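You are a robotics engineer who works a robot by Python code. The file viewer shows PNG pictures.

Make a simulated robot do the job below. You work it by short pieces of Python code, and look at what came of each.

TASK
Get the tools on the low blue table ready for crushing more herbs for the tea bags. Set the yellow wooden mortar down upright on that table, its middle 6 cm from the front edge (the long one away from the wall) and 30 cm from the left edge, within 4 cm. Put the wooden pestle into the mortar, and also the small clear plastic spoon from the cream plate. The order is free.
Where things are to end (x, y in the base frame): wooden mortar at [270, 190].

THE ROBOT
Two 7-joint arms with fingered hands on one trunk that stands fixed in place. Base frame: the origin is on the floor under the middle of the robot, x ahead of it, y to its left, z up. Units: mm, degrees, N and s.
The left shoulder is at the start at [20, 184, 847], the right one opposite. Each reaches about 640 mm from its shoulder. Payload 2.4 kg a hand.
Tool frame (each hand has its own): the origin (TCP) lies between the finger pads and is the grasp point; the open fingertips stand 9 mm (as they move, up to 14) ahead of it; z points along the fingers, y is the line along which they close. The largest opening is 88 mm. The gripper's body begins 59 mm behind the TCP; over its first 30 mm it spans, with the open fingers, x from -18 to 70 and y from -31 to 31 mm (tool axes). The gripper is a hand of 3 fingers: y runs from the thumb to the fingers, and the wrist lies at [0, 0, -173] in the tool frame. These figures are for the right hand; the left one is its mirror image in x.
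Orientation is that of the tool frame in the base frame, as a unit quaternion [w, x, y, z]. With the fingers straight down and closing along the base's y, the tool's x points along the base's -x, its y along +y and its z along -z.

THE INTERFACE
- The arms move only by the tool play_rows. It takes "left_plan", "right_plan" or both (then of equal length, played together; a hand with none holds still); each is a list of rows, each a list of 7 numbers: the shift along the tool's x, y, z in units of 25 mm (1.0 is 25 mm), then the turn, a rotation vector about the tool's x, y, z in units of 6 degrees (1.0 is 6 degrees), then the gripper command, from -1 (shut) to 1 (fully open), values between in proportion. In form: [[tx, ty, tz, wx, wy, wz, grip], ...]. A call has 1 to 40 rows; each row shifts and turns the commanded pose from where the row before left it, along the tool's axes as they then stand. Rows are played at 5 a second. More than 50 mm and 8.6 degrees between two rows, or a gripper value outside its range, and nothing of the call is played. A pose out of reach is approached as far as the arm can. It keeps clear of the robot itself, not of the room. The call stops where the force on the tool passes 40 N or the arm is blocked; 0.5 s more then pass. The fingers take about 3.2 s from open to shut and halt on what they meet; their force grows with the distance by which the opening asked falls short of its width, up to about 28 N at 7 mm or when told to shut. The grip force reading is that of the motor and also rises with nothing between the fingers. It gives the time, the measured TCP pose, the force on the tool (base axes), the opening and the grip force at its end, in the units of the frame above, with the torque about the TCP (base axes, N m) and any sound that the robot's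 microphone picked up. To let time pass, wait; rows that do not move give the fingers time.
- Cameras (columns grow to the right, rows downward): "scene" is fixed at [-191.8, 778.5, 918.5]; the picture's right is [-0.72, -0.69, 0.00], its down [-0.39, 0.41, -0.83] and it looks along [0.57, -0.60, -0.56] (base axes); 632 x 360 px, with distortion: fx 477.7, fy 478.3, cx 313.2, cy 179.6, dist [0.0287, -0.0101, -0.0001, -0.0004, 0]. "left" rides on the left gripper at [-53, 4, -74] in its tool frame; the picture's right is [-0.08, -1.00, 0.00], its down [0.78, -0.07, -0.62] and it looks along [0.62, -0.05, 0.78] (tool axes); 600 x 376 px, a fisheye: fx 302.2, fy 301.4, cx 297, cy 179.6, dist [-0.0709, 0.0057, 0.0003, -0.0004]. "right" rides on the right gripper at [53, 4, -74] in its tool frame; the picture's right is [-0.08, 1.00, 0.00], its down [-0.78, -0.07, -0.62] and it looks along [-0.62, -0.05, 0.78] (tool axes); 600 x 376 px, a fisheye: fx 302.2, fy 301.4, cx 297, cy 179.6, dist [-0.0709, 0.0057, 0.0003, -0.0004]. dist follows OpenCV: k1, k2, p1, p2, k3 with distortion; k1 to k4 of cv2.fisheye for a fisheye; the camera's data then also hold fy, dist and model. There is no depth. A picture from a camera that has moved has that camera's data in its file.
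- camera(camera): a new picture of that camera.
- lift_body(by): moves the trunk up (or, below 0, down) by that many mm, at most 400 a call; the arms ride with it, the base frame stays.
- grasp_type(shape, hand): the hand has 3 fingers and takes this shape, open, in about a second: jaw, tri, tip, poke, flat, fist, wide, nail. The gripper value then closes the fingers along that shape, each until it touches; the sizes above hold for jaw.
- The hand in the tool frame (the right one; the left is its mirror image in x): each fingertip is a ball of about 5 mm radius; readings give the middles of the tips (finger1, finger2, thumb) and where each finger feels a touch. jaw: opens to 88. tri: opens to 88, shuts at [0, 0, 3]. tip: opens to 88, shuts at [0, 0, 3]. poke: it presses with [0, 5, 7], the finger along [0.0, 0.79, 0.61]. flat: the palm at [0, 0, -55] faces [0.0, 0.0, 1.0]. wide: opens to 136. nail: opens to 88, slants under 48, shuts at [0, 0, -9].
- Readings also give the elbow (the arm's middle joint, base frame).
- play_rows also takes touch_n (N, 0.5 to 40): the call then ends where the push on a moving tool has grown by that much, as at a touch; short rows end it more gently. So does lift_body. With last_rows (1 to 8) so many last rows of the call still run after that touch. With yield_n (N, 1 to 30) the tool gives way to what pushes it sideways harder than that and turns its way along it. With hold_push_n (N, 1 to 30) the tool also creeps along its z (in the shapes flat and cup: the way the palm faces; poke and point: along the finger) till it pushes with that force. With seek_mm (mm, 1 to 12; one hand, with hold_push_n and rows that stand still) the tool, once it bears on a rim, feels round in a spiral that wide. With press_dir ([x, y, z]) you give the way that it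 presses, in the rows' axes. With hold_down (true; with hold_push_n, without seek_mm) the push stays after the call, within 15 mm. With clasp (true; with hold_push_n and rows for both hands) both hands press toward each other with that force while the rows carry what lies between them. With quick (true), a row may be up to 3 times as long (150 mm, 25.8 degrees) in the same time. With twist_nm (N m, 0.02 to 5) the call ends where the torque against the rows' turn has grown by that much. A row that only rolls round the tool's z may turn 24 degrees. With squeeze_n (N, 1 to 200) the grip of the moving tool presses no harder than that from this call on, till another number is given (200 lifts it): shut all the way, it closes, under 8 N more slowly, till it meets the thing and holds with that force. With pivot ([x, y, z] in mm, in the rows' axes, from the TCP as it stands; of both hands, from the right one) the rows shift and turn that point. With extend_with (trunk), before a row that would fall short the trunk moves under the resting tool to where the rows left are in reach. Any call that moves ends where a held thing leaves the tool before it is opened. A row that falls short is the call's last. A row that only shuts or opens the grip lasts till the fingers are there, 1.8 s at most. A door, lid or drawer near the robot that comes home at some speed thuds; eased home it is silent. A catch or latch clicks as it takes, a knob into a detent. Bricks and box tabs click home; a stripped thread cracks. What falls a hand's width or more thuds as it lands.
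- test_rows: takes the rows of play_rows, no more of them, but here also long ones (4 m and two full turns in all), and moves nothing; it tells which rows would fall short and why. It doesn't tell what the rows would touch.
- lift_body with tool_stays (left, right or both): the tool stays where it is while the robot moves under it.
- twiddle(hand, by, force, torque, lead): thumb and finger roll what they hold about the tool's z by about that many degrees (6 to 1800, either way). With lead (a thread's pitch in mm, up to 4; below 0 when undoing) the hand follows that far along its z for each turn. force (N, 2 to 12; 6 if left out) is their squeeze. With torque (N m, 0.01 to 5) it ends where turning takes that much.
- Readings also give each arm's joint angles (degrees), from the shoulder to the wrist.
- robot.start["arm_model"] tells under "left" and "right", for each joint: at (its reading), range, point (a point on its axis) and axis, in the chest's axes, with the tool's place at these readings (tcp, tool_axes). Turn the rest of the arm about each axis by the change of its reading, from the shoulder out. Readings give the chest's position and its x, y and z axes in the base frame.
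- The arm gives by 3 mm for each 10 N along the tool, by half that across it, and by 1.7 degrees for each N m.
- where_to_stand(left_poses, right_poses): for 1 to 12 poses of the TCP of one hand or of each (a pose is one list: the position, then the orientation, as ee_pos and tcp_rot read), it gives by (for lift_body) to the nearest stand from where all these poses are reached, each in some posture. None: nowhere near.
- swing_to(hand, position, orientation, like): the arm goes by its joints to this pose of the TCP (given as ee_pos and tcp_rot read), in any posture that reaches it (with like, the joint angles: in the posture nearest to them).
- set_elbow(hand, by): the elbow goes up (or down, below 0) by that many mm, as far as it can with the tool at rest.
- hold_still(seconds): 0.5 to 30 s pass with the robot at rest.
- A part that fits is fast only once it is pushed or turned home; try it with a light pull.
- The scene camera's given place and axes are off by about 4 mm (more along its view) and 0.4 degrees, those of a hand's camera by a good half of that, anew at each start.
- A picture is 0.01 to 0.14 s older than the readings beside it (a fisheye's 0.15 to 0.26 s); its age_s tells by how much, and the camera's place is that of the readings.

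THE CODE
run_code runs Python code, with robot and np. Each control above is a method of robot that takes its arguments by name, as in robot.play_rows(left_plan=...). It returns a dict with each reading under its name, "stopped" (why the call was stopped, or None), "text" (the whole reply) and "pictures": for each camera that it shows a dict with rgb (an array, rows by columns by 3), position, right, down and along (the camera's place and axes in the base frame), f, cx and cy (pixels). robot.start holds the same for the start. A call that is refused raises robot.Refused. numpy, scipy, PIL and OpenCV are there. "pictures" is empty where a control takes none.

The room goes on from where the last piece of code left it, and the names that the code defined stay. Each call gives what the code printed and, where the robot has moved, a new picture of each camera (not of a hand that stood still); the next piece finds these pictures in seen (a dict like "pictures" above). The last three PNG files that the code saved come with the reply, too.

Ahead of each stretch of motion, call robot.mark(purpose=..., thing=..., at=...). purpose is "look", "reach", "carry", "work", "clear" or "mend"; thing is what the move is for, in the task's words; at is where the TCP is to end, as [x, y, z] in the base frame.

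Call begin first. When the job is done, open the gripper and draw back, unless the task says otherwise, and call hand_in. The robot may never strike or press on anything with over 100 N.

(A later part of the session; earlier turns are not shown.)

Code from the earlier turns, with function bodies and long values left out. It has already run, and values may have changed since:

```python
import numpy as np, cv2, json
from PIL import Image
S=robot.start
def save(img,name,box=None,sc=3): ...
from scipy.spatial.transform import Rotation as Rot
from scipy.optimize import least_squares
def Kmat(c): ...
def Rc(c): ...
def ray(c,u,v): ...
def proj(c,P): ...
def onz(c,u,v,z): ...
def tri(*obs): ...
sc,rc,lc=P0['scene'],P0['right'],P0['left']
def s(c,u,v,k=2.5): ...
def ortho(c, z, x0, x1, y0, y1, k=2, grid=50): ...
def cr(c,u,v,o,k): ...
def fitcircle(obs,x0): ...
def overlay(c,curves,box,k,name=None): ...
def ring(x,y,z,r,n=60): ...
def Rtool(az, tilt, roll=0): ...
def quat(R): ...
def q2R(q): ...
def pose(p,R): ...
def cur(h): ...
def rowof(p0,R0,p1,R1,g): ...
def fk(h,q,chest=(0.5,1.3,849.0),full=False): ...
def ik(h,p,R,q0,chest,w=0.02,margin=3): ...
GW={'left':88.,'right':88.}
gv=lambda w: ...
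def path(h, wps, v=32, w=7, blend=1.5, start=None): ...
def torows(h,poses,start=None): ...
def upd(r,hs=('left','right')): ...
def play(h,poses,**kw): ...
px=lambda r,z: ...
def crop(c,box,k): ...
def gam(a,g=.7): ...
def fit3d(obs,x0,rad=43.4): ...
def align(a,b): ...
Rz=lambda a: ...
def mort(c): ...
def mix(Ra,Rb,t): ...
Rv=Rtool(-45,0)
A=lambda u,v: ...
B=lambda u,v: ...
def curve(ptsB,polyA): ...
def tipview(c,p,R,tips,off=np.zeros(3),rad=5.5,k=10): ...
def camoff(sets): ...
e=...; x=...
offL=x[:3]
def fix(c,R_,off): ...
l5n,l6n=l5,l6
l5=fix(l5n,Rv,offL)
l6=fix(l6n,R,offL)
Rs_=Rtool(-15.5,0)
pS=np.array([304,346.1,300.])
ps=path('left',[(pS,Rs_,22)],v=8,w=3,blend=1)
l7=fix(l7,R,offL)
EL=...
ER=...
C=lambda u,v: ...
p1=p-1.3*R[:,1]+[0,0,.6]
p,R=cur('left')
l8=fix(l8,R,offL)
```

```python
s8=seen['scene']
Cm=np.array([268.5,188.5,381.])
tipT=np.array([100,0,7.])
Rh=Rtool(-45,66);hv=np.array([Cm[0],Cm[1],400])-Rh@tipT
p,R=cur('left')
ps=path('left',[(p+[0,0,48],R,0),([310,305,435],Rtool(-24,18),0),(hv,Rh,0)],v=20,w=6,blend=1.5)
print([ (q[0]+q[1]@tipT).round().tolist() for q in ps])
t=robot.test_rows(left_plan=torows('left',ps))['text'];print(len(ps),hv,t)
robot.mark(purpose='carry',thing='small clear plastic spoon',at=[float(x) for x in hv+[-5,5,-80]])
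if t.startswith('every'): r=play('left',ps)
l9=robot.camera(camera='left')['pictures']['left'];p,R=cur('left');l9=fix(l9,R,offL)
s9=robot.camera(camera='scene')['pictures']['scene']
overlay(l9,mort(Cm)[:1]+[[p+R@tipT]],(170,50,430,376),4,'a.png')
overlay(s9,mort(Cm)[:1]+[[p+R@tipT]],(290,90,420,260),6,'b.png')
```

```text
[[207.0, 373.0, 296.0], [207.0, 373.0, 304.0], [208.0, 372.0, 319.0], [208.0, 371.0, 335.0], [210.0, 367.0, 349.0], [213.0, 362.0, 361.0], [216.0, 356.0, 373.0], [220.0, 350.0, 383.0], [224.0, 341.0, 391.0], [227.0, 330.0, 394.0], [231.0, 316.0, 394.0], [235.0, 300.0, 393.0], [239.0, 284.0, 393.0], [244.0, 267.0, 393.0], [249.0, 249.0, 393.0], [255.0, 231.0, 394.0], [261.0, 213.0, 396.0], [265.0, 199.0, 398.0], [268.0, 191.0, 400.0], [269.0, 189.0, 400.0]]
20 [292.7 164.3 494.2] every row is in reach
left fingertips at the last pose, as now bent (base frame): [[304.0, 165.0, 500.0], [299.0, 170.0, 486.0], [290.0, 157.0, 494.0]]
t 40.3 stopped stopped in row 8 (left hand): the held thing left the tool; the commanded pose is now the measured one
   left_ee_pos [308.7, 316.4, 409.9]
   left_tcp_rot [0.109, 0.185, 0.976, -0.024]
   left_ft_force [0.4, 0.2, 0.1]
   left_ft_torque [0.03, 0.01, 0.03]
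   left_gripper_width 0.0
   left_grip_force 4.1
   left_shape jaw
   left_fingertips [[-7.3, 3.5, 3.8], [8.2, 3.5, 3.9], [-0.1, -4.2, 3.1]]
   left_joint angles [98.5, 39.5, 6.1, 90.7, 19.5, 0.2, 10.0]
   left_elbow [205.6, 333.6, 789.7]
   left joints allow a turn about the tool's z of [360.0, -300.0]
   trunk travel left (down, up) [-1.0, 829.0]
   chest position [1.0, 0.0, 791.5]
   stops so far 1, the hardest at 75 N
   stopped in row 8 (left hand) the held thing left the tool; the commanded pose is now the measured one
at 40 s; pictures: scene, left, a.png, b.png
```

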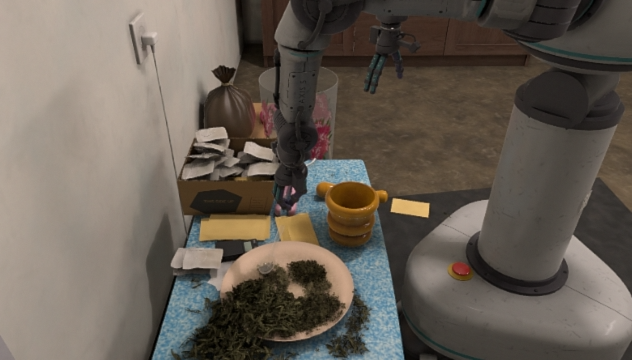

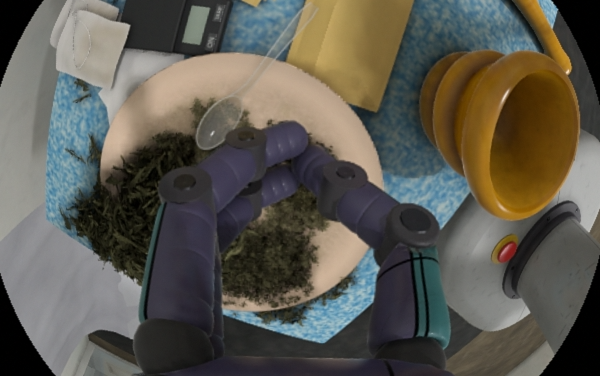

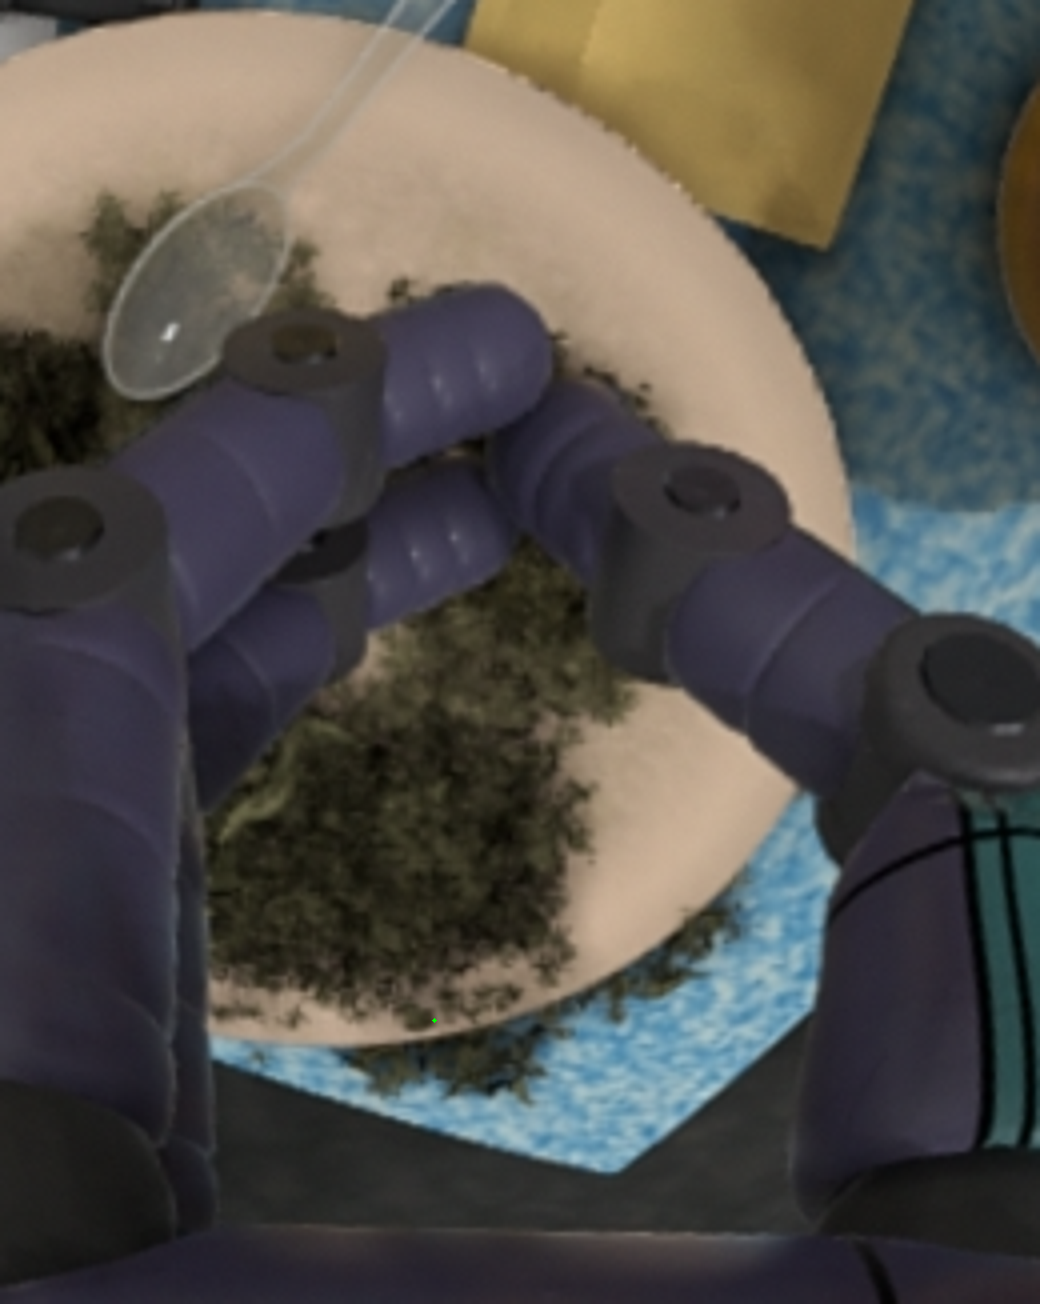

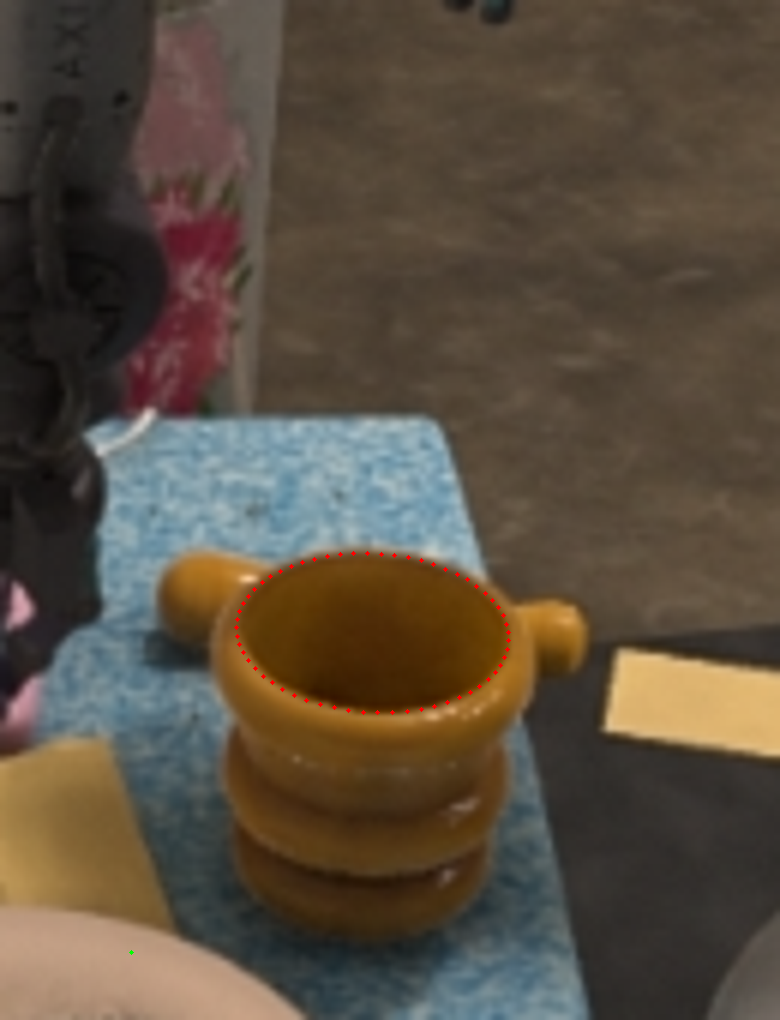

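```python
l9=fix(robot.camera(camera='left')['pictures']['left'],R,offL);r9=robot.camera(camera='right')['pictures']['right'];s9=robot.camera(camera='scene')['pictures']['scene']
Image.fromarray(crop(l9,(185,0,345,160),8)).save('a.png')
Image.fromarray(crop(r9,(470,10,570,110),11)).save('b.png')
Image.fromarray(crop(s9,(240,205,320,285),13)).save('c.png')
```

```text
at 42 s; pictures: a.png, b.png, c.png
```

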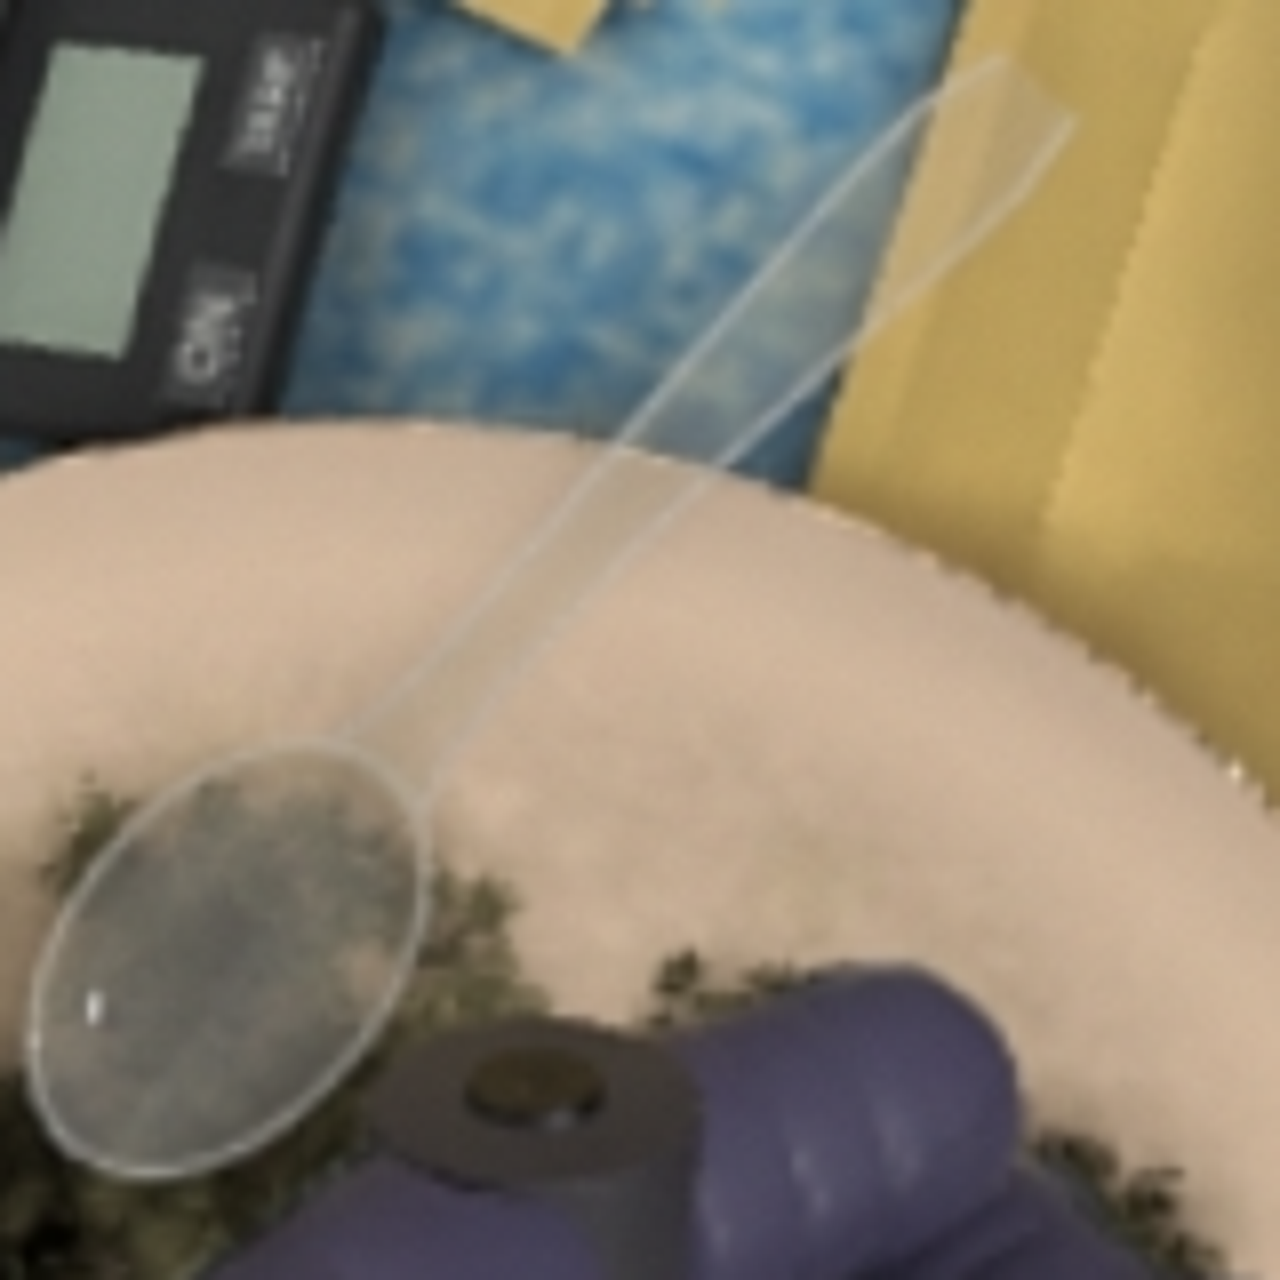

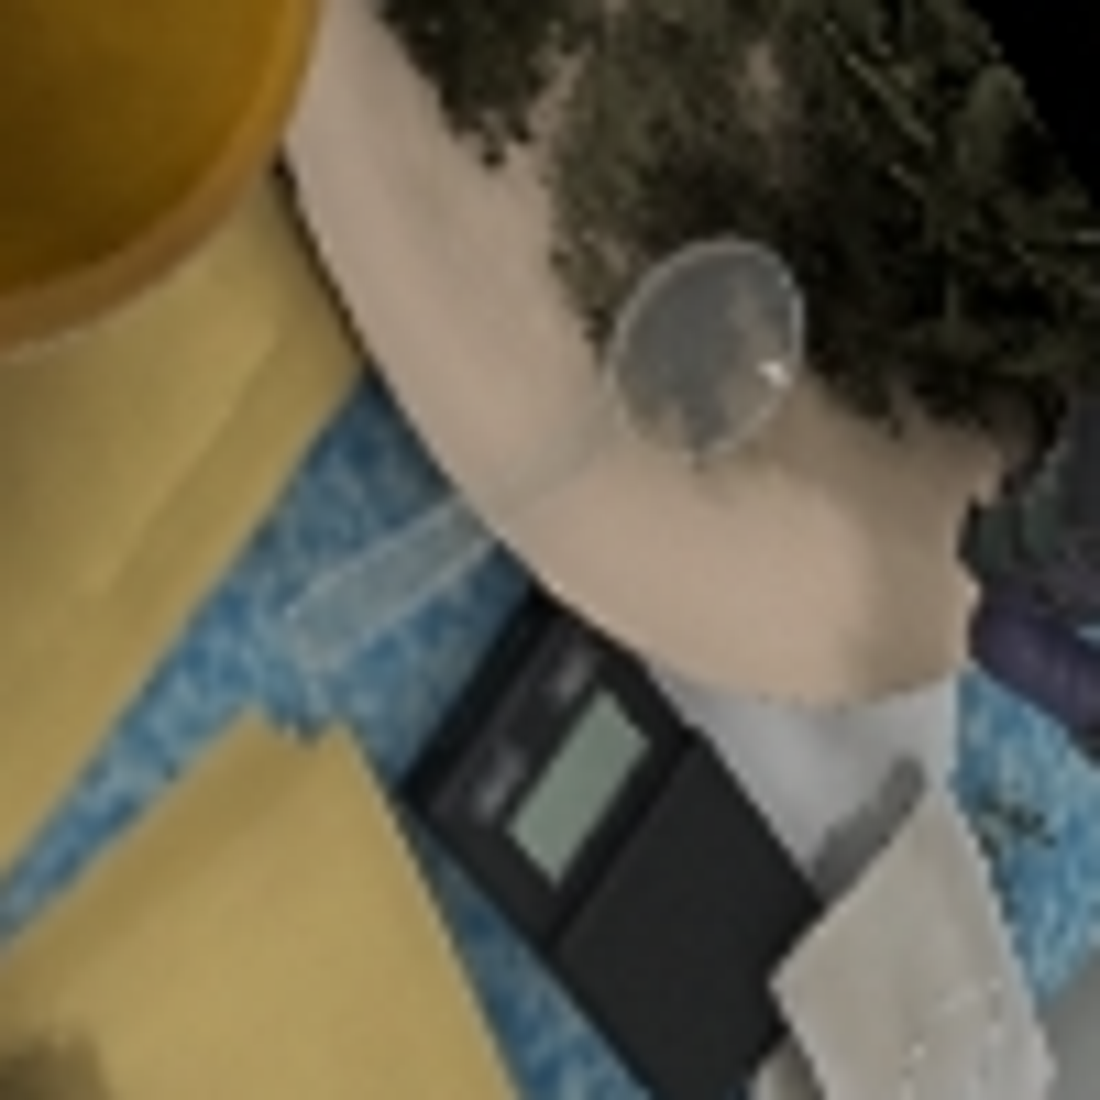

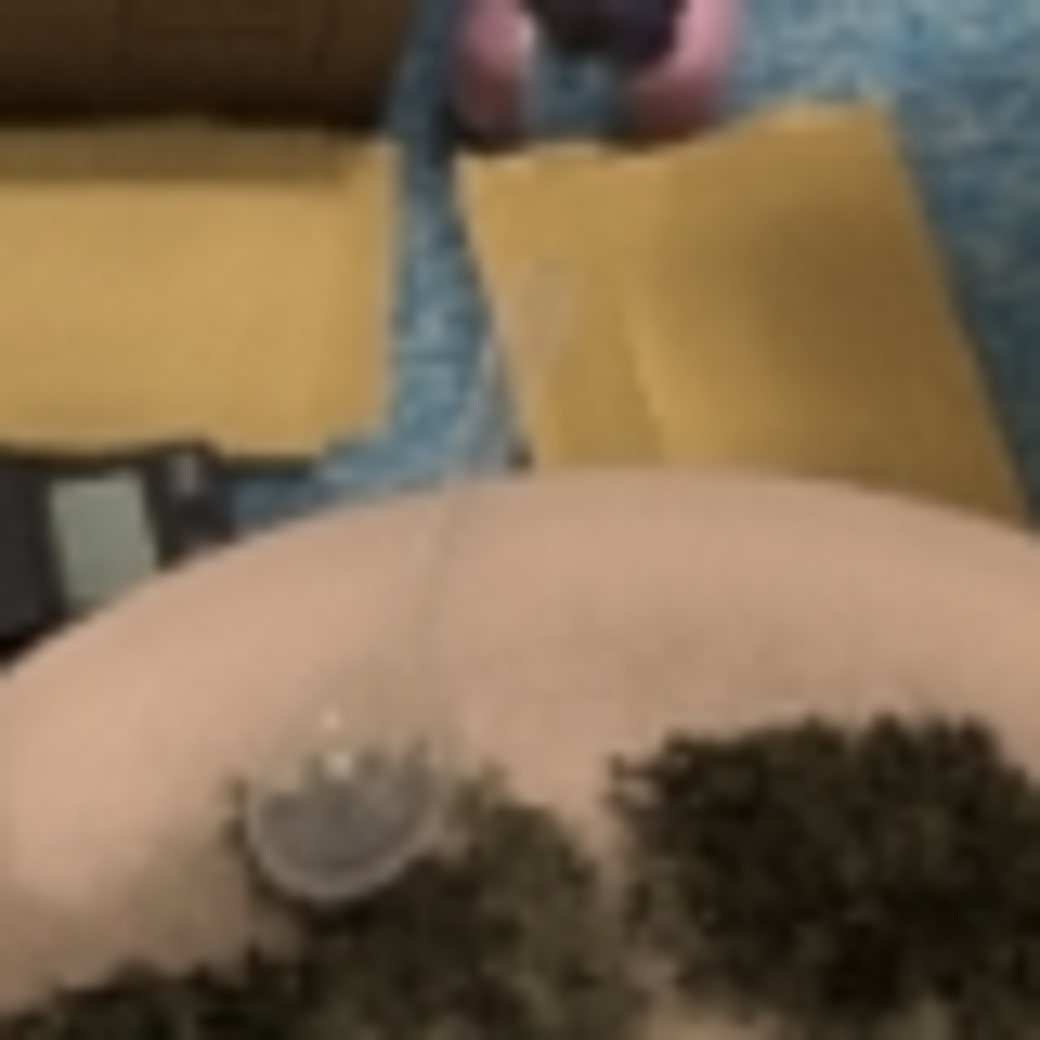

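```python
L9=lambda u,v:cr(l9,u,v,(185,0),8);R9=lambda u,v:cr(r9,u,v,(470,10),11);S9=lambda u,v:cr(s9,u,v,(240,205),13)
for nm,a,b,c in[('endL',L9(1003,56),R9(312,668),S9(533,260)),('endR',L9(1074,120),R9(286,615),S9(578,272)),('tip',L9(85,1158),R9(775,255),S9(315,897)),('neck',L9(380,765),R9(622,425),S9(385,705))]:
    print(nm,tri(a,b,c),tri(a,b),tri(a,c))
print('scale',tri(L9(60,45),R9(558,885),S9(55,487)),tri(L9(203,58),R9(510,830),S9(140,480)))
print('env',tri(L9(575,55),R9(255,710),S9(325,455)))
print('rim cross',onz(*L9(670,460),299))
```

```text
endL (array([364.1, 287.5, 311. ]), [0.8, 0.9, 1.3]) (array([363.5, 286.9, 311.4]), [0.4, 0.4]) (array([364.5, 287.5, 311.2]), [1.0, 1.0])
endR (array([358.2, 283.6, 309.5]), [0.8, 0.8, 1.5]) (array([357.5, 283. , 309.4]), [0.1, 0.1]) (array([358.2, 284. , 310.4]), [1.1, 1.1])
tip (array([298.8, 389.3, 291.9]), [1.6, 4.4, 3.6]) (array([296.4, 395.3, 281.6]), [0.2, 0.2]) (array([299.9, 390.3, 295.2]), [1.0, 1.0])
neck (array([325. , 354.4, 291.4]), [2.9, 1.9, 1.6]) (array([324.7, 350.6, 297.3]), [1.3, 1.3]) (array([324.2, 354.2, 290.5]), [2.1, 2.1])
scale (array([395.8, 358.6, 290.7]), [0.4, 1.1, 1.0]) (array([389.2, 347.6, 289.2]), [0.2, 1.0, 0.8])
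env (array([383.2, 314.8, 272.2]), [5.1, 4.9, 4.8])
rim cross [340.1 320.4 299. ]
at 42 s; pictures: none, as the robot has not moved
```

```python
Rx=lambda a:Rot.from_euler('x',a,degrees=True).as_matrix()
Rq=Rtool(-59,9)@Rx(-40);print(Rq*100)
pq=np.array([352.3,300,308.5])+3*Rq[:,1]-3.5*Rq[:,2]
# clearance of the hand to the mortar's lip
def clear_m(p,R):
    lip=np.vstack([ring(Cm[0],Cm[1],381,46,120),ring(Cm[0],Cm[1],376,52,120),ring(Cm[0],Cm[1],368,53,120)]);q=(lip-p)@R
    box=lambda lo,hi:round(float(np.linalg.norm(np.maximum(0,np.maximum(np.array(lo)-q,q-np.array(hi))),axis=1).min()),1)
    ax=np.linalg.norm(np.stack([q[:,0],q[:,1],q[:,2]-np.clip(q[:,2],-200,-90)],1),axis=1).min()
    return dict(body=box([-18,-31,-100],[35,31,-59]),cam=box([-72,-12,-92],[0,20,-59]),axis=round(float(ax),1))
print(clear_m(pq,Rq),clear_m(pq-25*Rq[:,2],Rq))
ps=path('left',[(pq-25*Rq[:,2]+[2,4,25],Rq,22),(pq-25*Rq[:,2],Rq,22)],v=14,w=6,blend=1.2)
print([clear_m(a,b) for a,b,_ in ps[::2]])
t=robot.test_rows(left_plan=torows('left',ps+[(pq,Rq,22)]))['text'];print(len(ps),t)
robot.mark(purpose='mend',thing='small clear plastic spoon',at=[float(x) for x in pq])
ok=all(c['cam']>8 and c['body']>8 and c['axis']>38 for c in [clear_m(a,b) for a,b,_ in ps])
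if t.startswith('every') and ok:
    r=play('left',ps)
    p,R=cur('left');l10=fix(robot.camera(camera='left')['pictures']['left'],R,offL)
    Image.fromarray(crop(l10,(215,50,385,330),5)).save('a.png')
    Image.fromarray(gam(crop(robot.camera(camera='scene')['pictures']['scene'],(250,130,400,280),7))).save('b.png')
    Image.fromarray(gam(crop(robot.camera(camera='right')['pictures']['right'],(400,0,600,200),5))).save('c.png')
```

```text
[[-50.9  60.5  61.3]
 [ 84.7  48.1  22.8]
 [-15.6  63.5 -75.7]]
{'body': 8.4, 'cam': 12.3, 'axis': 41.6} {'body': 6.2, 'cam': 12.3, 'axis': 42.4}
[{'body': 102.7, 'cam': 114.7, 'axis': 146.2}, {'body': 87.5, 'cam': 100.9, 'axis': 131.3}, {'body': 67.2, 'cam': 82.6, 'axis': 111.4}, {'body': 46.4, 'cam': 62.8, 'axis': 91.0}, {'body': 26.7, 'cam': 41.2, 'axis': 70.6}, {'body': 11.7, 'cam': 19.8, 'axis': 49.9}, {'body': 6.2, 'cam': 12.3, 'axis': 42.4}]
13 every row is in reach
left fingertips at the last pose, as now bent (base frame): [[359.0, 295.0, 314.0], [351.0, 309.0, 312.0], [352.0, 300.0, 311.0]]
at 42 s; pictures: scene
```

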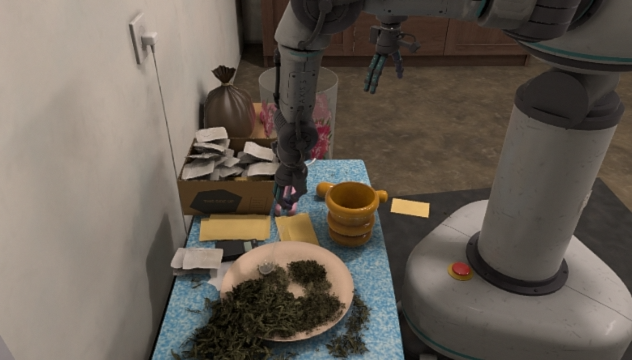

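```python
Ry=lambda a:Rot.from_euler('y',a,degrees=True).as_matrix()
Rq=Rtool(-59,9)@Rx(-38)@Ry(-4)
pq=np.array([352.3,300,308.5])+3*Rq[:,1]-3.5*Rq[:,2]
print(Rq*100,clear_m(pq,Rq),clear_m(pq-22*Rq[:,2],Rq))
ps=path('left',[(pq-22*Rq[:,2]+[2,4,25],Rq,22),(pq-22*Rq[:,2],Rq,22)],v=14,w=6,blend=1.2)
t=robot.test_rows(left_plan=torows('left',ps+[(pq,Rq,22)]))['text'];print(len(ps),t)
robot.mark(purpose='mend',thing='small clear plastic spoon',at=[float(x) for x in pq])
ok=all(c['cam']>8 and c['body']>8 and c['axis']>38 for c in [clear_m(a,b) for a,b,_ in ps])
def snapL():
    return fix(robot.camera(camera='left')['pictures']['left'],cur('left')[1],offL)
snap=lambda n:robot.camera(camera=n)['pictures'][n]
if t.startswith('every') and ok:
    r=play('left',ps)
    p10,R10=cur('left');l10=snapL()
    Image.fromarray(crop(l10,(215,50,385,330),5)).save('a.png')
    Image.fromarray(gam(crop(snap('scene'),(250,130,400,280),7))).save('b.png')
    Image.fromarray(gam(crop(snap('right'),(400,0,600,200),5))).save('c.png')
```

```text
[[-46.6  62.6  62.5]
 [ 85.9  48.8  15.2]
 [-21.   60.8 -76.6]] {'body': 15.5, 'cam': 15.6, 'axis': 49.3} {'body': 14.4, 'cam': 15.6, 'axis': 49.9}
13 every row is in reach
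left fingertips at the last pose, as now bent (base frame): [[359.0, 296.0, 315.0], [351.0, 309.0, 311.0], [352.0, 300.0, 311.0]]
t 44.5 stopped None
   left_ee_pos [340.1, 298.5, 330.3]
   left_tcp_rot [0.255, 0.45, 0.824, 0.232]
   left_ft_force [0.2, -0.5, -0.5]
   left_ft_torque [-0.02, 0.0, 0.0]
   left_gripper_width 22.2
   left_grip_force 0.0
   left_shape jaw
   left_fingertips [[-8.0, 15.3, 2.8], [7.2, 16.2, 3.0], [0.1, -16.7, 1.7]]
   left_joint angles [66.0, 30.4, 22.7, 74.4, -10.3, 42.7, 3.3]
   left_elbow [202.1, 296.7, 677.2]
   left joints allow a turn about the tool's z of [240.0, -270.0]
   trunk travel left (down, up) [-1.0, 829.0]
   chest position [1.0, 0.0, 791.5]
   stops so far 1, the hardest at 75 N
at 45 s; pictures: scene, left, a.png, b.png, c.png
```

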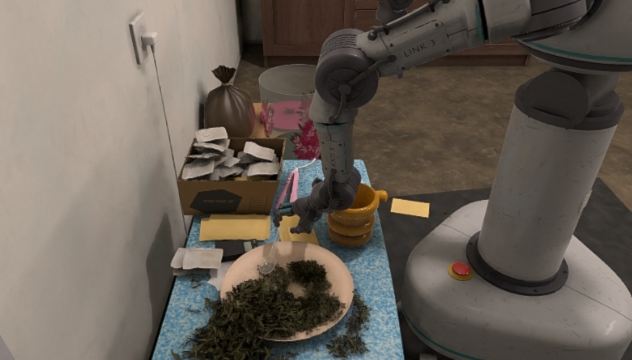

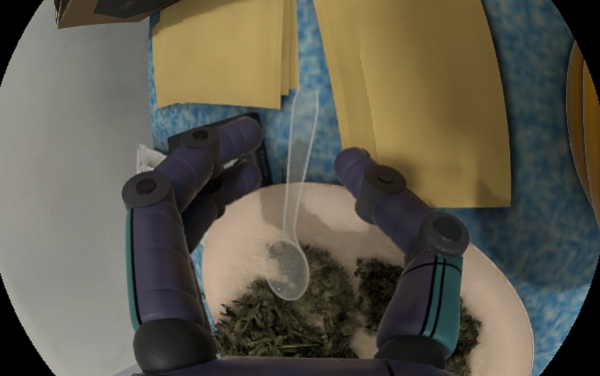

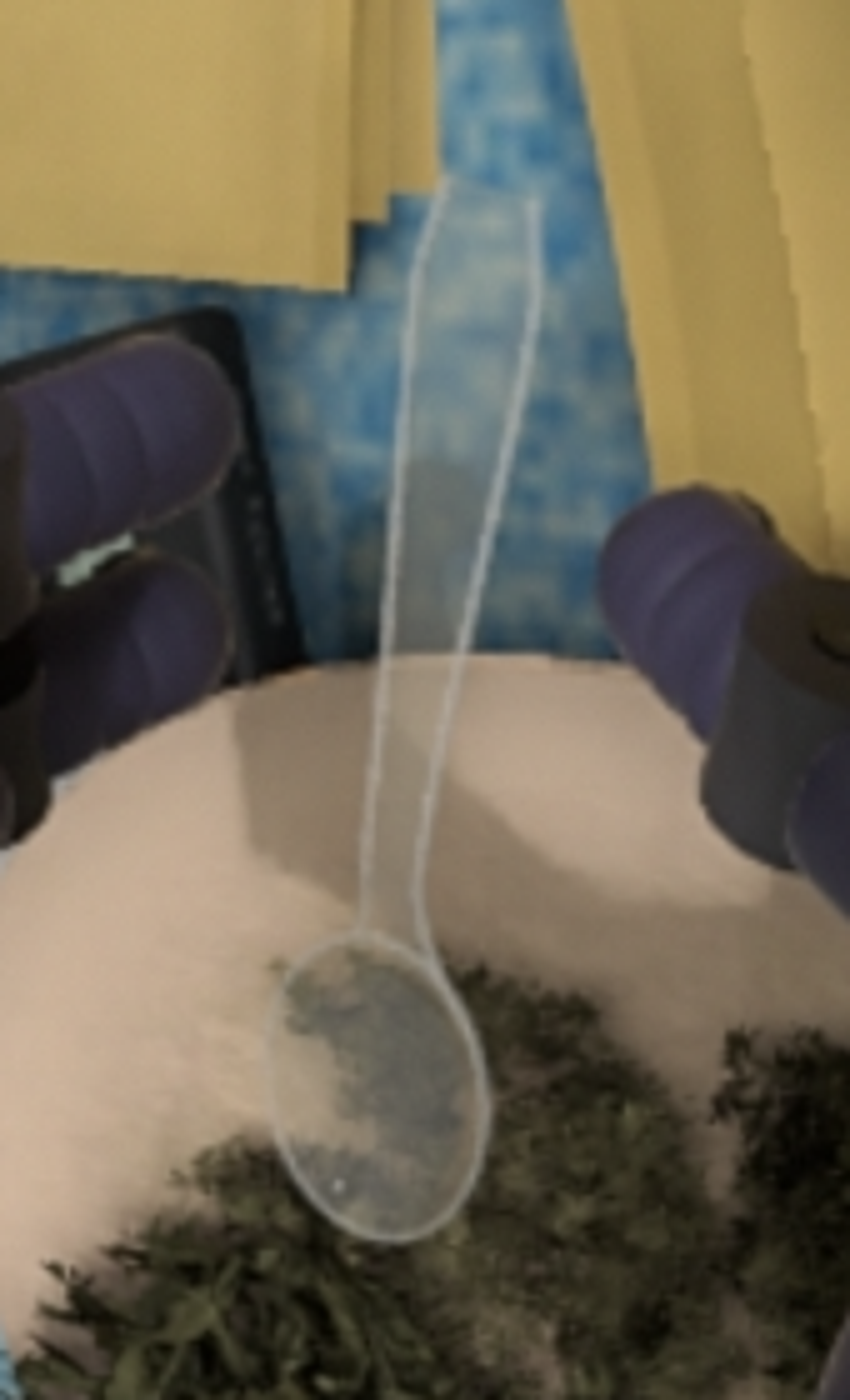

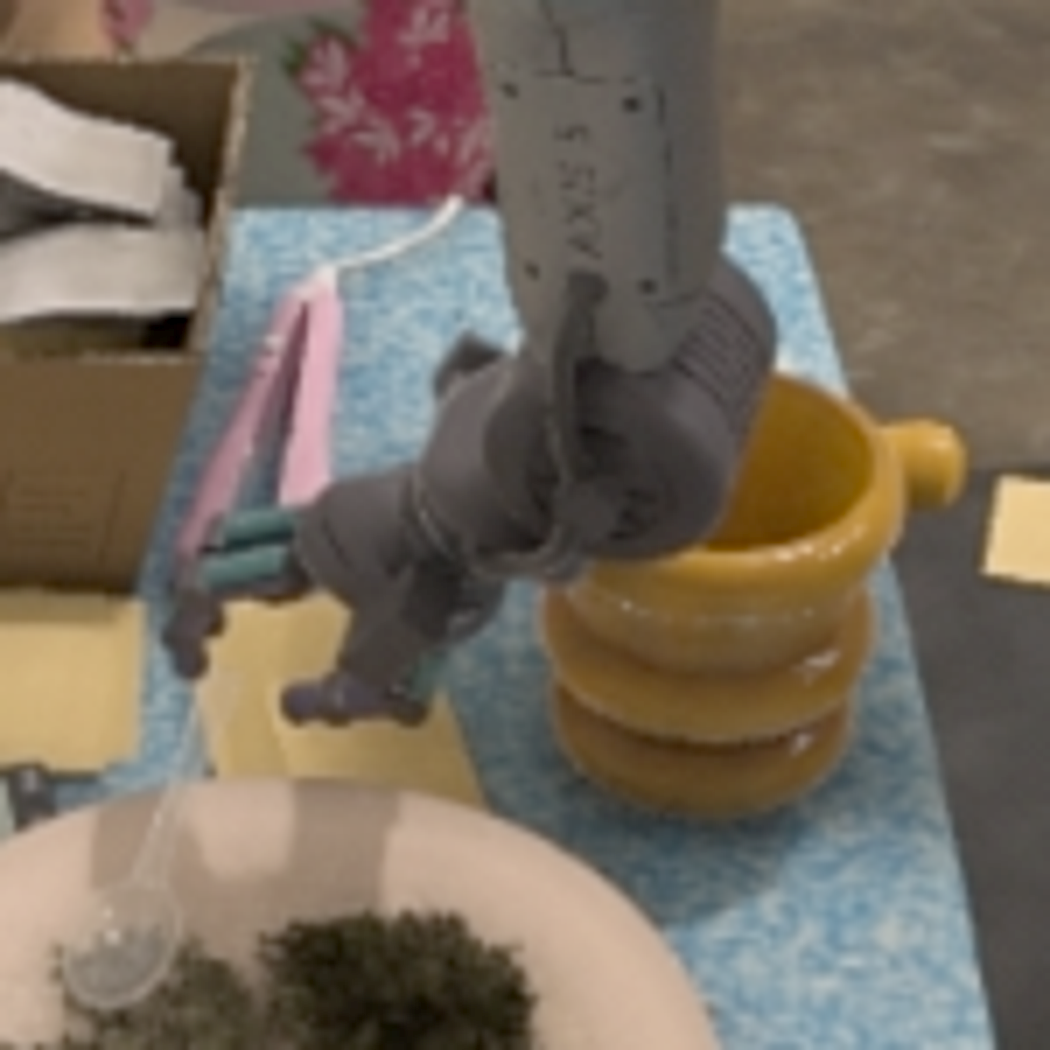

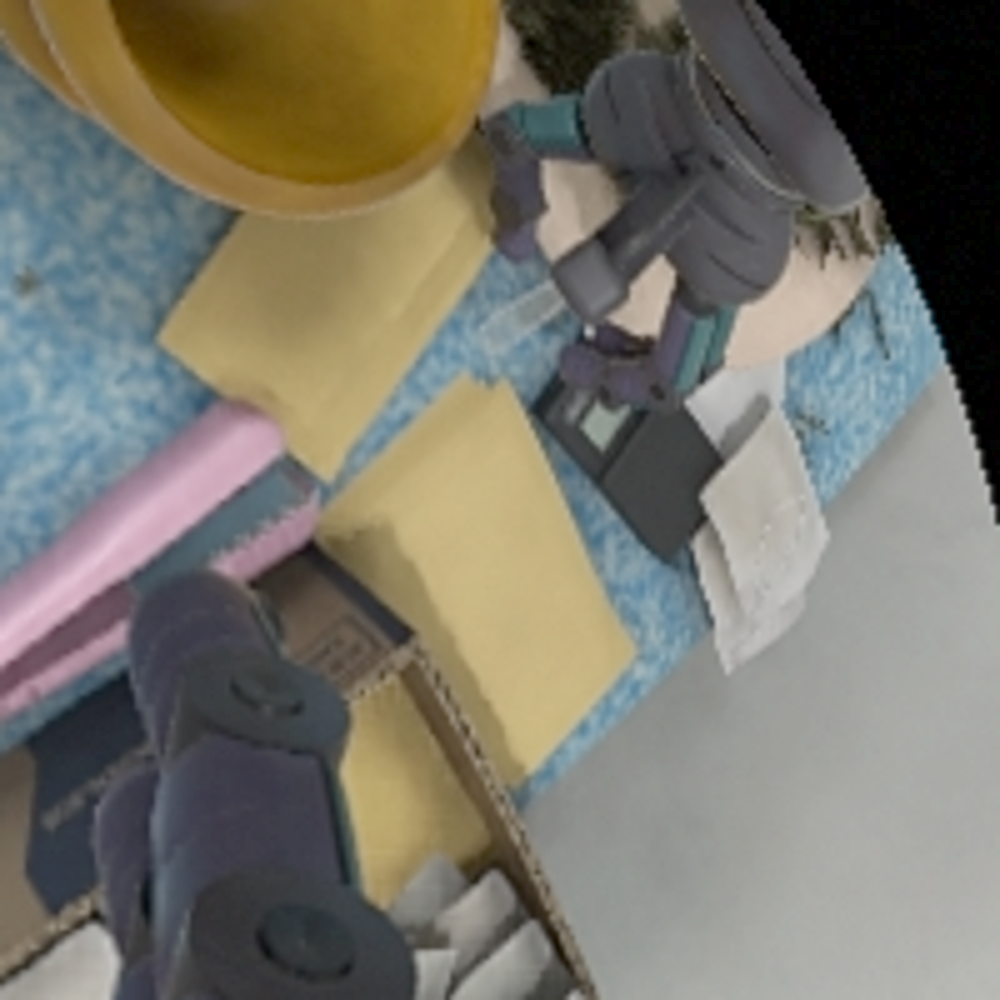

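```python
def refine(cams,z0=277.):
    box=(120,520,60,560);k=2
    ims=[];ms=[]
    for c in cams:
        im=ortho(c,z0,*box,k=k,grid=0).astype(np.float32)
        bl=cv2.GaussianBlur(im,(0,0),4);m=((bl[...,2]>1.12*bl[...,0])&(bl[...,1]>1.08*bl[...,0])&(bl[...,2]>bl[...,1])&(bl[...,2]>60)).astype(np.uint8)
        g=np.log(im[...,0]+15)-np.log(im[...,2]+15)*.5;g=cv2.GaussianBlur(g,(0,0),1.2)-cv2.GaussianBlur(g,(0,0),7)
        ims.append(g);ms.append(cv2.erode(m,np.ones((31,31),np.uint8)))
    H,W=ims[0].shape;h=15;sr=9;obs=[];pts=[]
    for r_ in range(h+sr+1,H-h-sr-1,16):
        for q in range(h+sr+1,W-h-sr-1,16):
            P=np.array([box[1]-r_/k,box[3]-q/k,z0])
            vis=[i for i in range(len(cams)) if ms[i][r_,q] and np.linalg.norm(cams[i]['position']-P)<300]
            if len(vis)<2:continue
            ref=vis[0];T=ims[ref][r_-h:r_+h+1,q-h:q+h+1];o=[(ref,P)]
            for i in vis[1:]:
                M=cv2.matchTemplate(ims[i][r_-h-sr:r_+h+sr+1,q-h-sr:q+h+sr+1],T,cv2.TM_CCOEFF_NORMED);_,mv,_,(x,y)=cv2.minMaxLoc(M)
                if mv<.75 or min(x,y)<1 or max(x,y)>2*sr-1:continue
                sub=lambda a,b,c:(a-c)/(2*(a-2*b+c))
                o.append((i,P-np.array([y+sub(*M[y-1:y+2,x])-sr,x+sub(*M[y,x-1:x+2])-sr,0])/k))
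            for a in o[1:]: obs.append((o[0][0],o[0][1],a[0],a[1]))
    I=np.array([o[0] for o in obs]);J=np.array([o[2] for o in obs]);pos=np.array([c['position'] for c in cams])
    DI=np.array([o[1] for o in obs])-pos[I];DJ=np.array([o[3] for o in obs])-pos[J];n=len(cams)
    def f(x):
        X=x[:-1].reshape(n,6);z=x[-1];RR=Rot.from_rotvec(np.radians(X[:,3:]))
        def hit(I,D):
            dd=RR[I].apply(D);oo=pos[I]+X[I,:3];return (oo+dd*((z-oo[:,2])/dd[:,2])[:,None])[:,:2]
        return np.concatenate([((hit(I,DI)-hit(J,DJ))/.25).ravel(),(X[:,:3]/.7).ravel(),(X[:,3:]/.25).ravel()])
    x0=np.r_[np.zeros(6*n),z0];r=least_squares(f,x0,loss='soft_l1');X=r.x[:-1].reshape(n,6)
    print('matches',len(obs),np.bincount(np.r_[I,J]),'med',np.median(abs(f(x0)[:-6*n]))*.25,np.median(abs(r.fun[:-6*n]))*.25,'table z',r.x[-1]);print(np.round(X,2).tolist())
    out=[]
    for c,x in zip(cams,X):
        c=dict(c);Rr=Rot.from_rotvec(np.radians(x[3:]));c['position']=c['position']+x[:3]
        for a in('right','down','along'):c[a]=Rr.apply(c[a])
        out.append(c)
    return out,X
cs,X=refine([l5,l6,l7,l8,l9,l10])
def edge(cb,ptsB,ca,polyA):
    polyA=np.array(polyA);out=[]
    for q in ptsB:
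        o,dd=ray(cb,*q);zs=np.arange(285,325,.05);P=o+dd*((zs-o[2])/dd[2])[:,None];uv=proj(ca,P)
        dm=np.min([np.linalg.norm(uv-(a+(b-a)*np.clip((uv-a)@(b-a)/((b-a)@(b-a)),0,1)[:,None]),axis=1) for a,b in zip(polyA[:-1],polyA[1:])],0)
        out.append(P[np.argmin(dm)])
    return np.array(out)
u9=lambda u,v:cr(0,u,v,(185,0),8)[1:];u10=lambda u,v:cr(0,u,v,(215,50),5)[1:]
for a,b in((l9,l10),(cs[4],cs[5])):
    print(tri((a,*u9(1003,56)),(b,*u10(448,177))),tri((a,*u9(1074,120)),(b,*u10(536,200))))
    E1=edge(b,[u10(*q) for q in[(416,275),(406,400),(396,520),(384,660),(374,780)]],a,[u9(*q) for q in[(1003,56),(920,108),(770,270),(618,445),(490,600)]])
    E2=edge(b,[u10(*q) for q in[(536,305),(510,430),(487,545),(456,680),(432,795)]],a,[u9(*q) for q in[(1074,120),(1020,195),(855,342),(722,465),(560,625)]])
    print(E1,E2)
p10c=p10+X[5,:3]+(Rot.from_rotvec(np.radians(X[5,3:])).apply(p10-l10['position'])-(p10-l10['position']));R10c=Rot.from_rotvec(np.radians(X[5,3:])).as_matrix()@R10
print(p10c,(E1-p10c)@R10c,(E2-p10c)@R10c)
```

```text
matches 211 [158  88  55  54  50  17] med 1.7727625370025635 0.04198128548466684 table z 278.8916612651242
[[-0.04, -0.65, -1.34, -0.07, 0.02, -0.07], [-0.5, -1.13, 0.38, -0.06, 0.16, -0.32], [1.56, 0.39, 0.62, 0.06, 0.03, 0.07], [0.32, 0.46, -0.25, 0.04, 0.08, 0.08], [-0.04, 1.62, -0.99, 0.05, 0.12, 0.12], [-0.57, -0.33, 1.37, -0.03, 0.19, 0.08]]
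(array([363.1, 287.4, 314.1]), [0.6, 0.6]) (array([357. , 283.7, 313.8]), [0.3, 0.3])
[[360.3 295.5 312.5]
 [355.1 303.6 311.2]
 [349.8 312.  309.8]
 [343.  322.6 308.2]
 [336.5 332.6 306.7]] [[352.2 289.7 312.3]
 [347.8 298.2 311.1]
 [343.4 306.8 309.6]
 [337.8 317.7 308.3]
 [332.3 328.1 306.8]]
(array([363.2, 288.9, 312.1]), [0.1, 0.1]) (array([357.1, 285.2, 311.5]), [0.1, 0.1])
[[360.4 296.5 311.4]
 [355.  304.9 310. ]
 [349.6 313.5 308.6]
 [342.6 324.3 307. ]
 [335.9 334.6 305.5]] [[352.2 290.8 310.8]
 [347.6 299.5 309.7]
 [343.1 308.3 308.2]
 [337.3 319.6 306.8]
 [331.6 330.3 305.3]]
[339.2 298.2 331.6] [[-7.1  0.1 28.5]
 [ 2.9  0.  27.4]
 [13.1 -0.1 26.4]
 [26.1 -0.1 24.9]
 [38.4 -0.2 23.5]] [[-8.  -8.1 23. ]
 [ 1.9 -7.5 22.2]
 [11.8 -6.9 21.9]
 [24.5 -5.9 21. ]
 [36.7 -5.1 20.2]]
at 45 s; pictures: none, as the robot has not moved
```

```python
E1w,E2w=E1,E2
def rel(h,steps,**kw):
    rows=[[float(x) for x in list(np.array(s_[:3])/25)+[0,0,0,gv(s_[3])]] for s_ in steps]
    r=robot.play_rows(**{h+'_plan':rows},**kw);GW[h]=steps[-1][3];return upd(r,(h,))
r=rel('left',[(.3,0,z,22) for z in(4,5,5,4.6,3)],touch_n=2.5)
p11,R11=cur('left');l11=snapL()
cs,X=refine([l5,l6,l7,l8,l9,l10,l11])
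def toolof(i,cs,X,p,R,c0):
    Rr=Rot.from_rotvec(np.radians(X[i,3:]));return cs[i]['position']+Rr.apply(p-c0['position']),Rr.as_matrix()@R
a,b=cs[4],cs[5]
E1=edge(b,[u10(*q) for q in[(448,177),(416,275),(406,400),(396,520),(384,660),(374,780)]],a,[u9(*q) for q in[(1003,56),(920,108),(770,270),(618,445),(490,600)]])
E2=edge(b,[u10(*q) for q in[(536,200),(536,305),(510,430),(487,545),(456,680),(432,795)]],a,[u9(*q) for q in[(1074,120),(1020,195),(855,342),(722,465),(560,625)]])
pc,Rc_=toolof(6,cs,X,p11,R11,l11);print(((E1+E2)/2-pc)@Rc_)
overlay(cs[6],[E1,E2],(215,50,385,330),5,'a.png')
```

```text
t 46.2 stopped None
   left_ee_pos [351.3, 301.5, 314.2]
   left_tcp_rot [0.254, 0.45, 0.825, 0.231]
   left_ft_force [-0.9, 0.6, -0.3]
   left_ft_torque [-0.01, 0.03, 0.02]
   left_gripper_width 22.2
   left_grip_force 0.0
   left_shape jaw
   left_fingertips [[-8.0, 15.3, 2.8], [7.2, 16.2, 3.0], [0.1, -16.7, 1.7]]
   left_joint angles [60.7, 27.5, 24.4, 62.6, -11.1, 36.5, 6.0]
   left_elbow [198.3, 284.2, 660.3]
   left joints allow a turn about the tool's z of [340.0, -270.0]
   trunk travel left (down, up) [-1.0, 829.0]
   chest position [1.0, 0.0, 791.5]
   stops so far 1, the hardest at 75 N
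matches 219 [165  88  55  54  50  18   8] med 1.763584852218628 0.04131623699059617 table z 278.7951302601679
[[-0.01, -0.58, -1.69, -0.03, 0.04, -0.09], [-0.52, -1.06, 0.17, -0.04, 0.15, -0.33], [1.54, 0.47, 0.44, 0.08, 0.03, 0.05], [0.31, 0.54, -0.43, 0.06, 0.08, 0.07], [-0.08, 1.68, -1.29, 0.07, 0.11, 0.11], [-0.55, -0.16, 1.1, -0.01, 0.21, 0.06], [0.02, -0.31, 0.7, 0.02, -0.1, 0.06]]
[[-15.4  -3.4   6. ]
 [ -7.8  -3.    5.1]
 [  2.1  -2.7   4.2]
 [ 12.2  -2.5   3.5]
 [ 25.   -2.    2.3]
 [ 37.2  -1.6   1.2]]
at 46 s; pictures: scene, left, a.png
```

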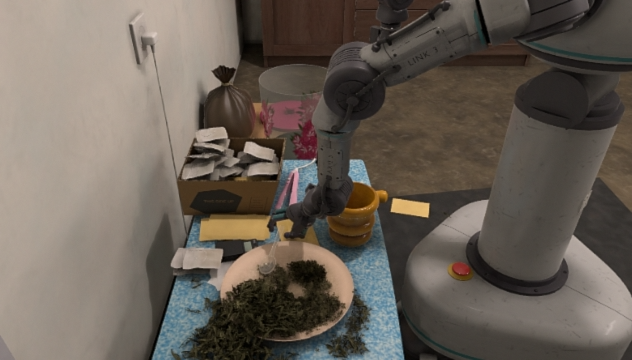

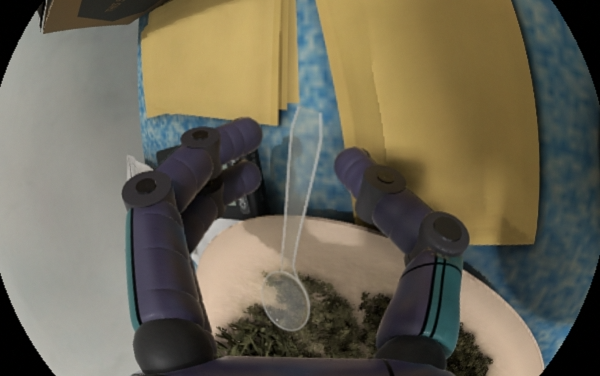

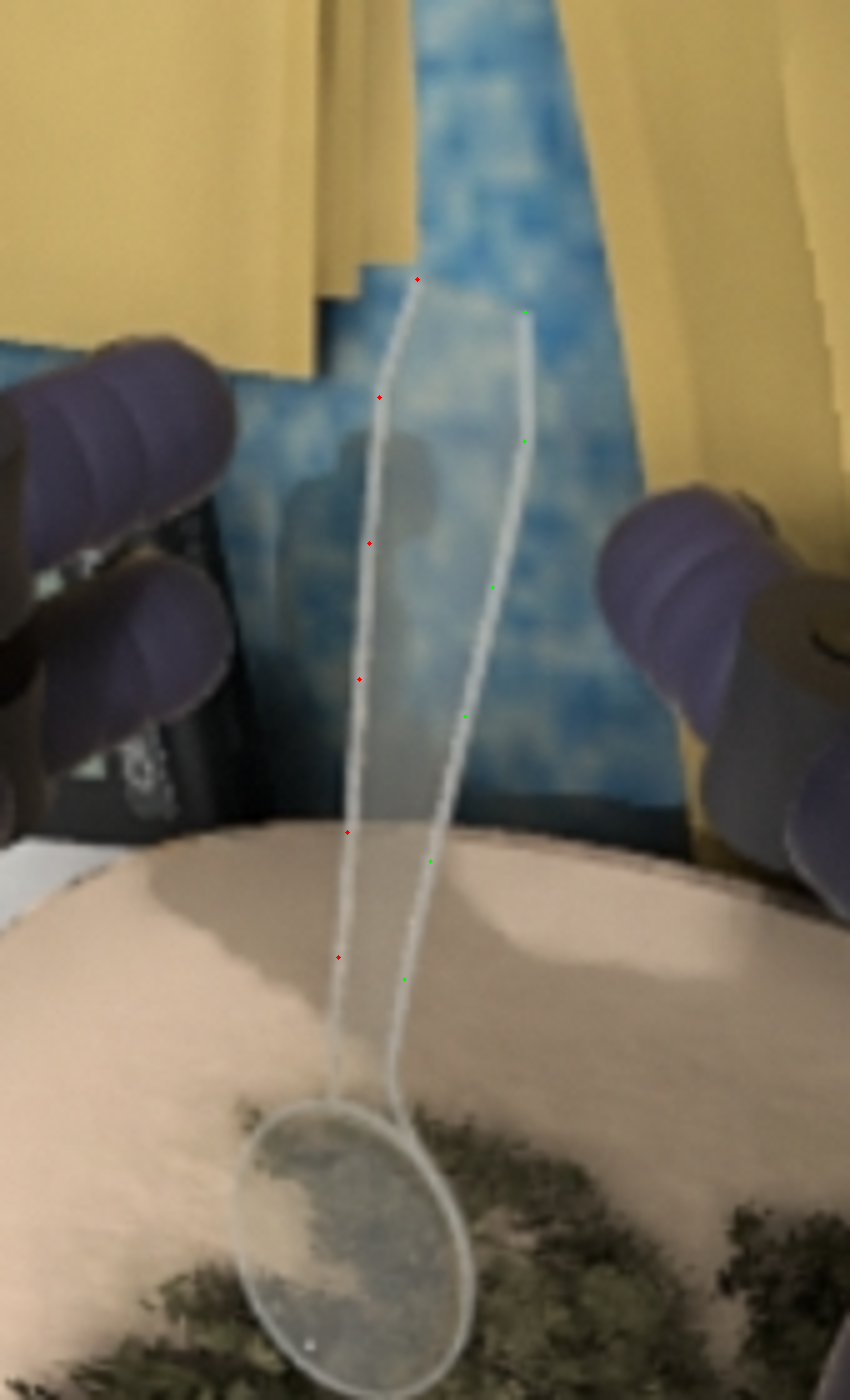

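```python
u5=lambda u,v:cr(0,u,v,(150,50),7)[1:];u6=lambda u,v:cr(0,u,v,(215,30),6)[1:]
F1=edge(cs[1],[u6(*q) for q in[(387,200),(390,330),(396,470),(402,620)]],cs[0],[u5(*q) for q in[(241,155),(270,230),(350,350),(462,508),(612,725),(660,780)]])
F2=edge(cs[1],[u6(*q) for q in[(544,205),(534,330),(519,470),(502,620)]],cs[0],[u5(*q) for q in[(308,119),(365,192),(450,342),(526,472),(660,698),(705,758)]])
pc8,Rc8=toolof(3,cs,X,np.array([303.8,346,300]),q2R([0.001,0.135,0.991,0.001]),l8)
print((F1-pc8)@Rc8,(F2-pc8)@Rc8)
```

```text
[[-16.9   3.5   4.3]
 [ -7.8   3.2   4.2]
 [  2.4   2.8   4. ]
 [ 14.2   2.3   4. ]] [[-17.6  -6.3   1.7]
 [ -8.9  -6.    1.8]
 [  1.4  -5.5   2.1]
 [ 13.4  -4.7   2.8]]
at 46 s; pictures: none, as the robot has not moved
```

```python
r=rel('left',[(0,.4,1.0,18),(0,0,0,14),(0,0,0,0),(0,0,0,0),(0,0,0,0),(0,0,0,0)],squeeze_n=4)
l12=snapL();overlay(l12,[E1,E2],(195,50,405,376),4.5,'a.png')
Image.fromarray(gam(crop(snap('scene'),(240,195,330,285),11))).save('b.png')
```

```text
t 49.2 stopped None
   left_ee_pos [351.3, 302.1, 312.7]
   left_tcp_rot [0.254, 0.448, 0.825, 0.232]
   left_ft_force [-0.3, -0.2, 0.5]
   left_mean force [0.08, -0.16, 0.04]
   left_ft_torque [-0.01, 0.01, 0.02]
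   left_gripper_width 0.1
   left_grip_force 4.2
   left_shape jaw
   left_fingertips [[-7.7, 5.3, 4.3], [8.1, 5.7, 4.2], [-0.6, -5.4, 1.9]]
   left_touch [[-7.9, 0.2, 3.0], [8.4, 0.5, 2.6], [-0.1, -0.6, 3.1]]
   left_joint angles [60.4, 27.4, 24.4, 62.0, -11.3, 36.2, 6.2]
   left_elbow [194.7, 282.7, 661.1]
   left joints allow a turn about the tool's z of [340.0, -270.0]
   trunk travel left (down, up) [-1.0, 829.0]
   chest position [1.0, 0.0, 791.5]
   stops so far 1, the hardest at 75 N
at 49 s; pictures: scene, left, a.png, b.png
```

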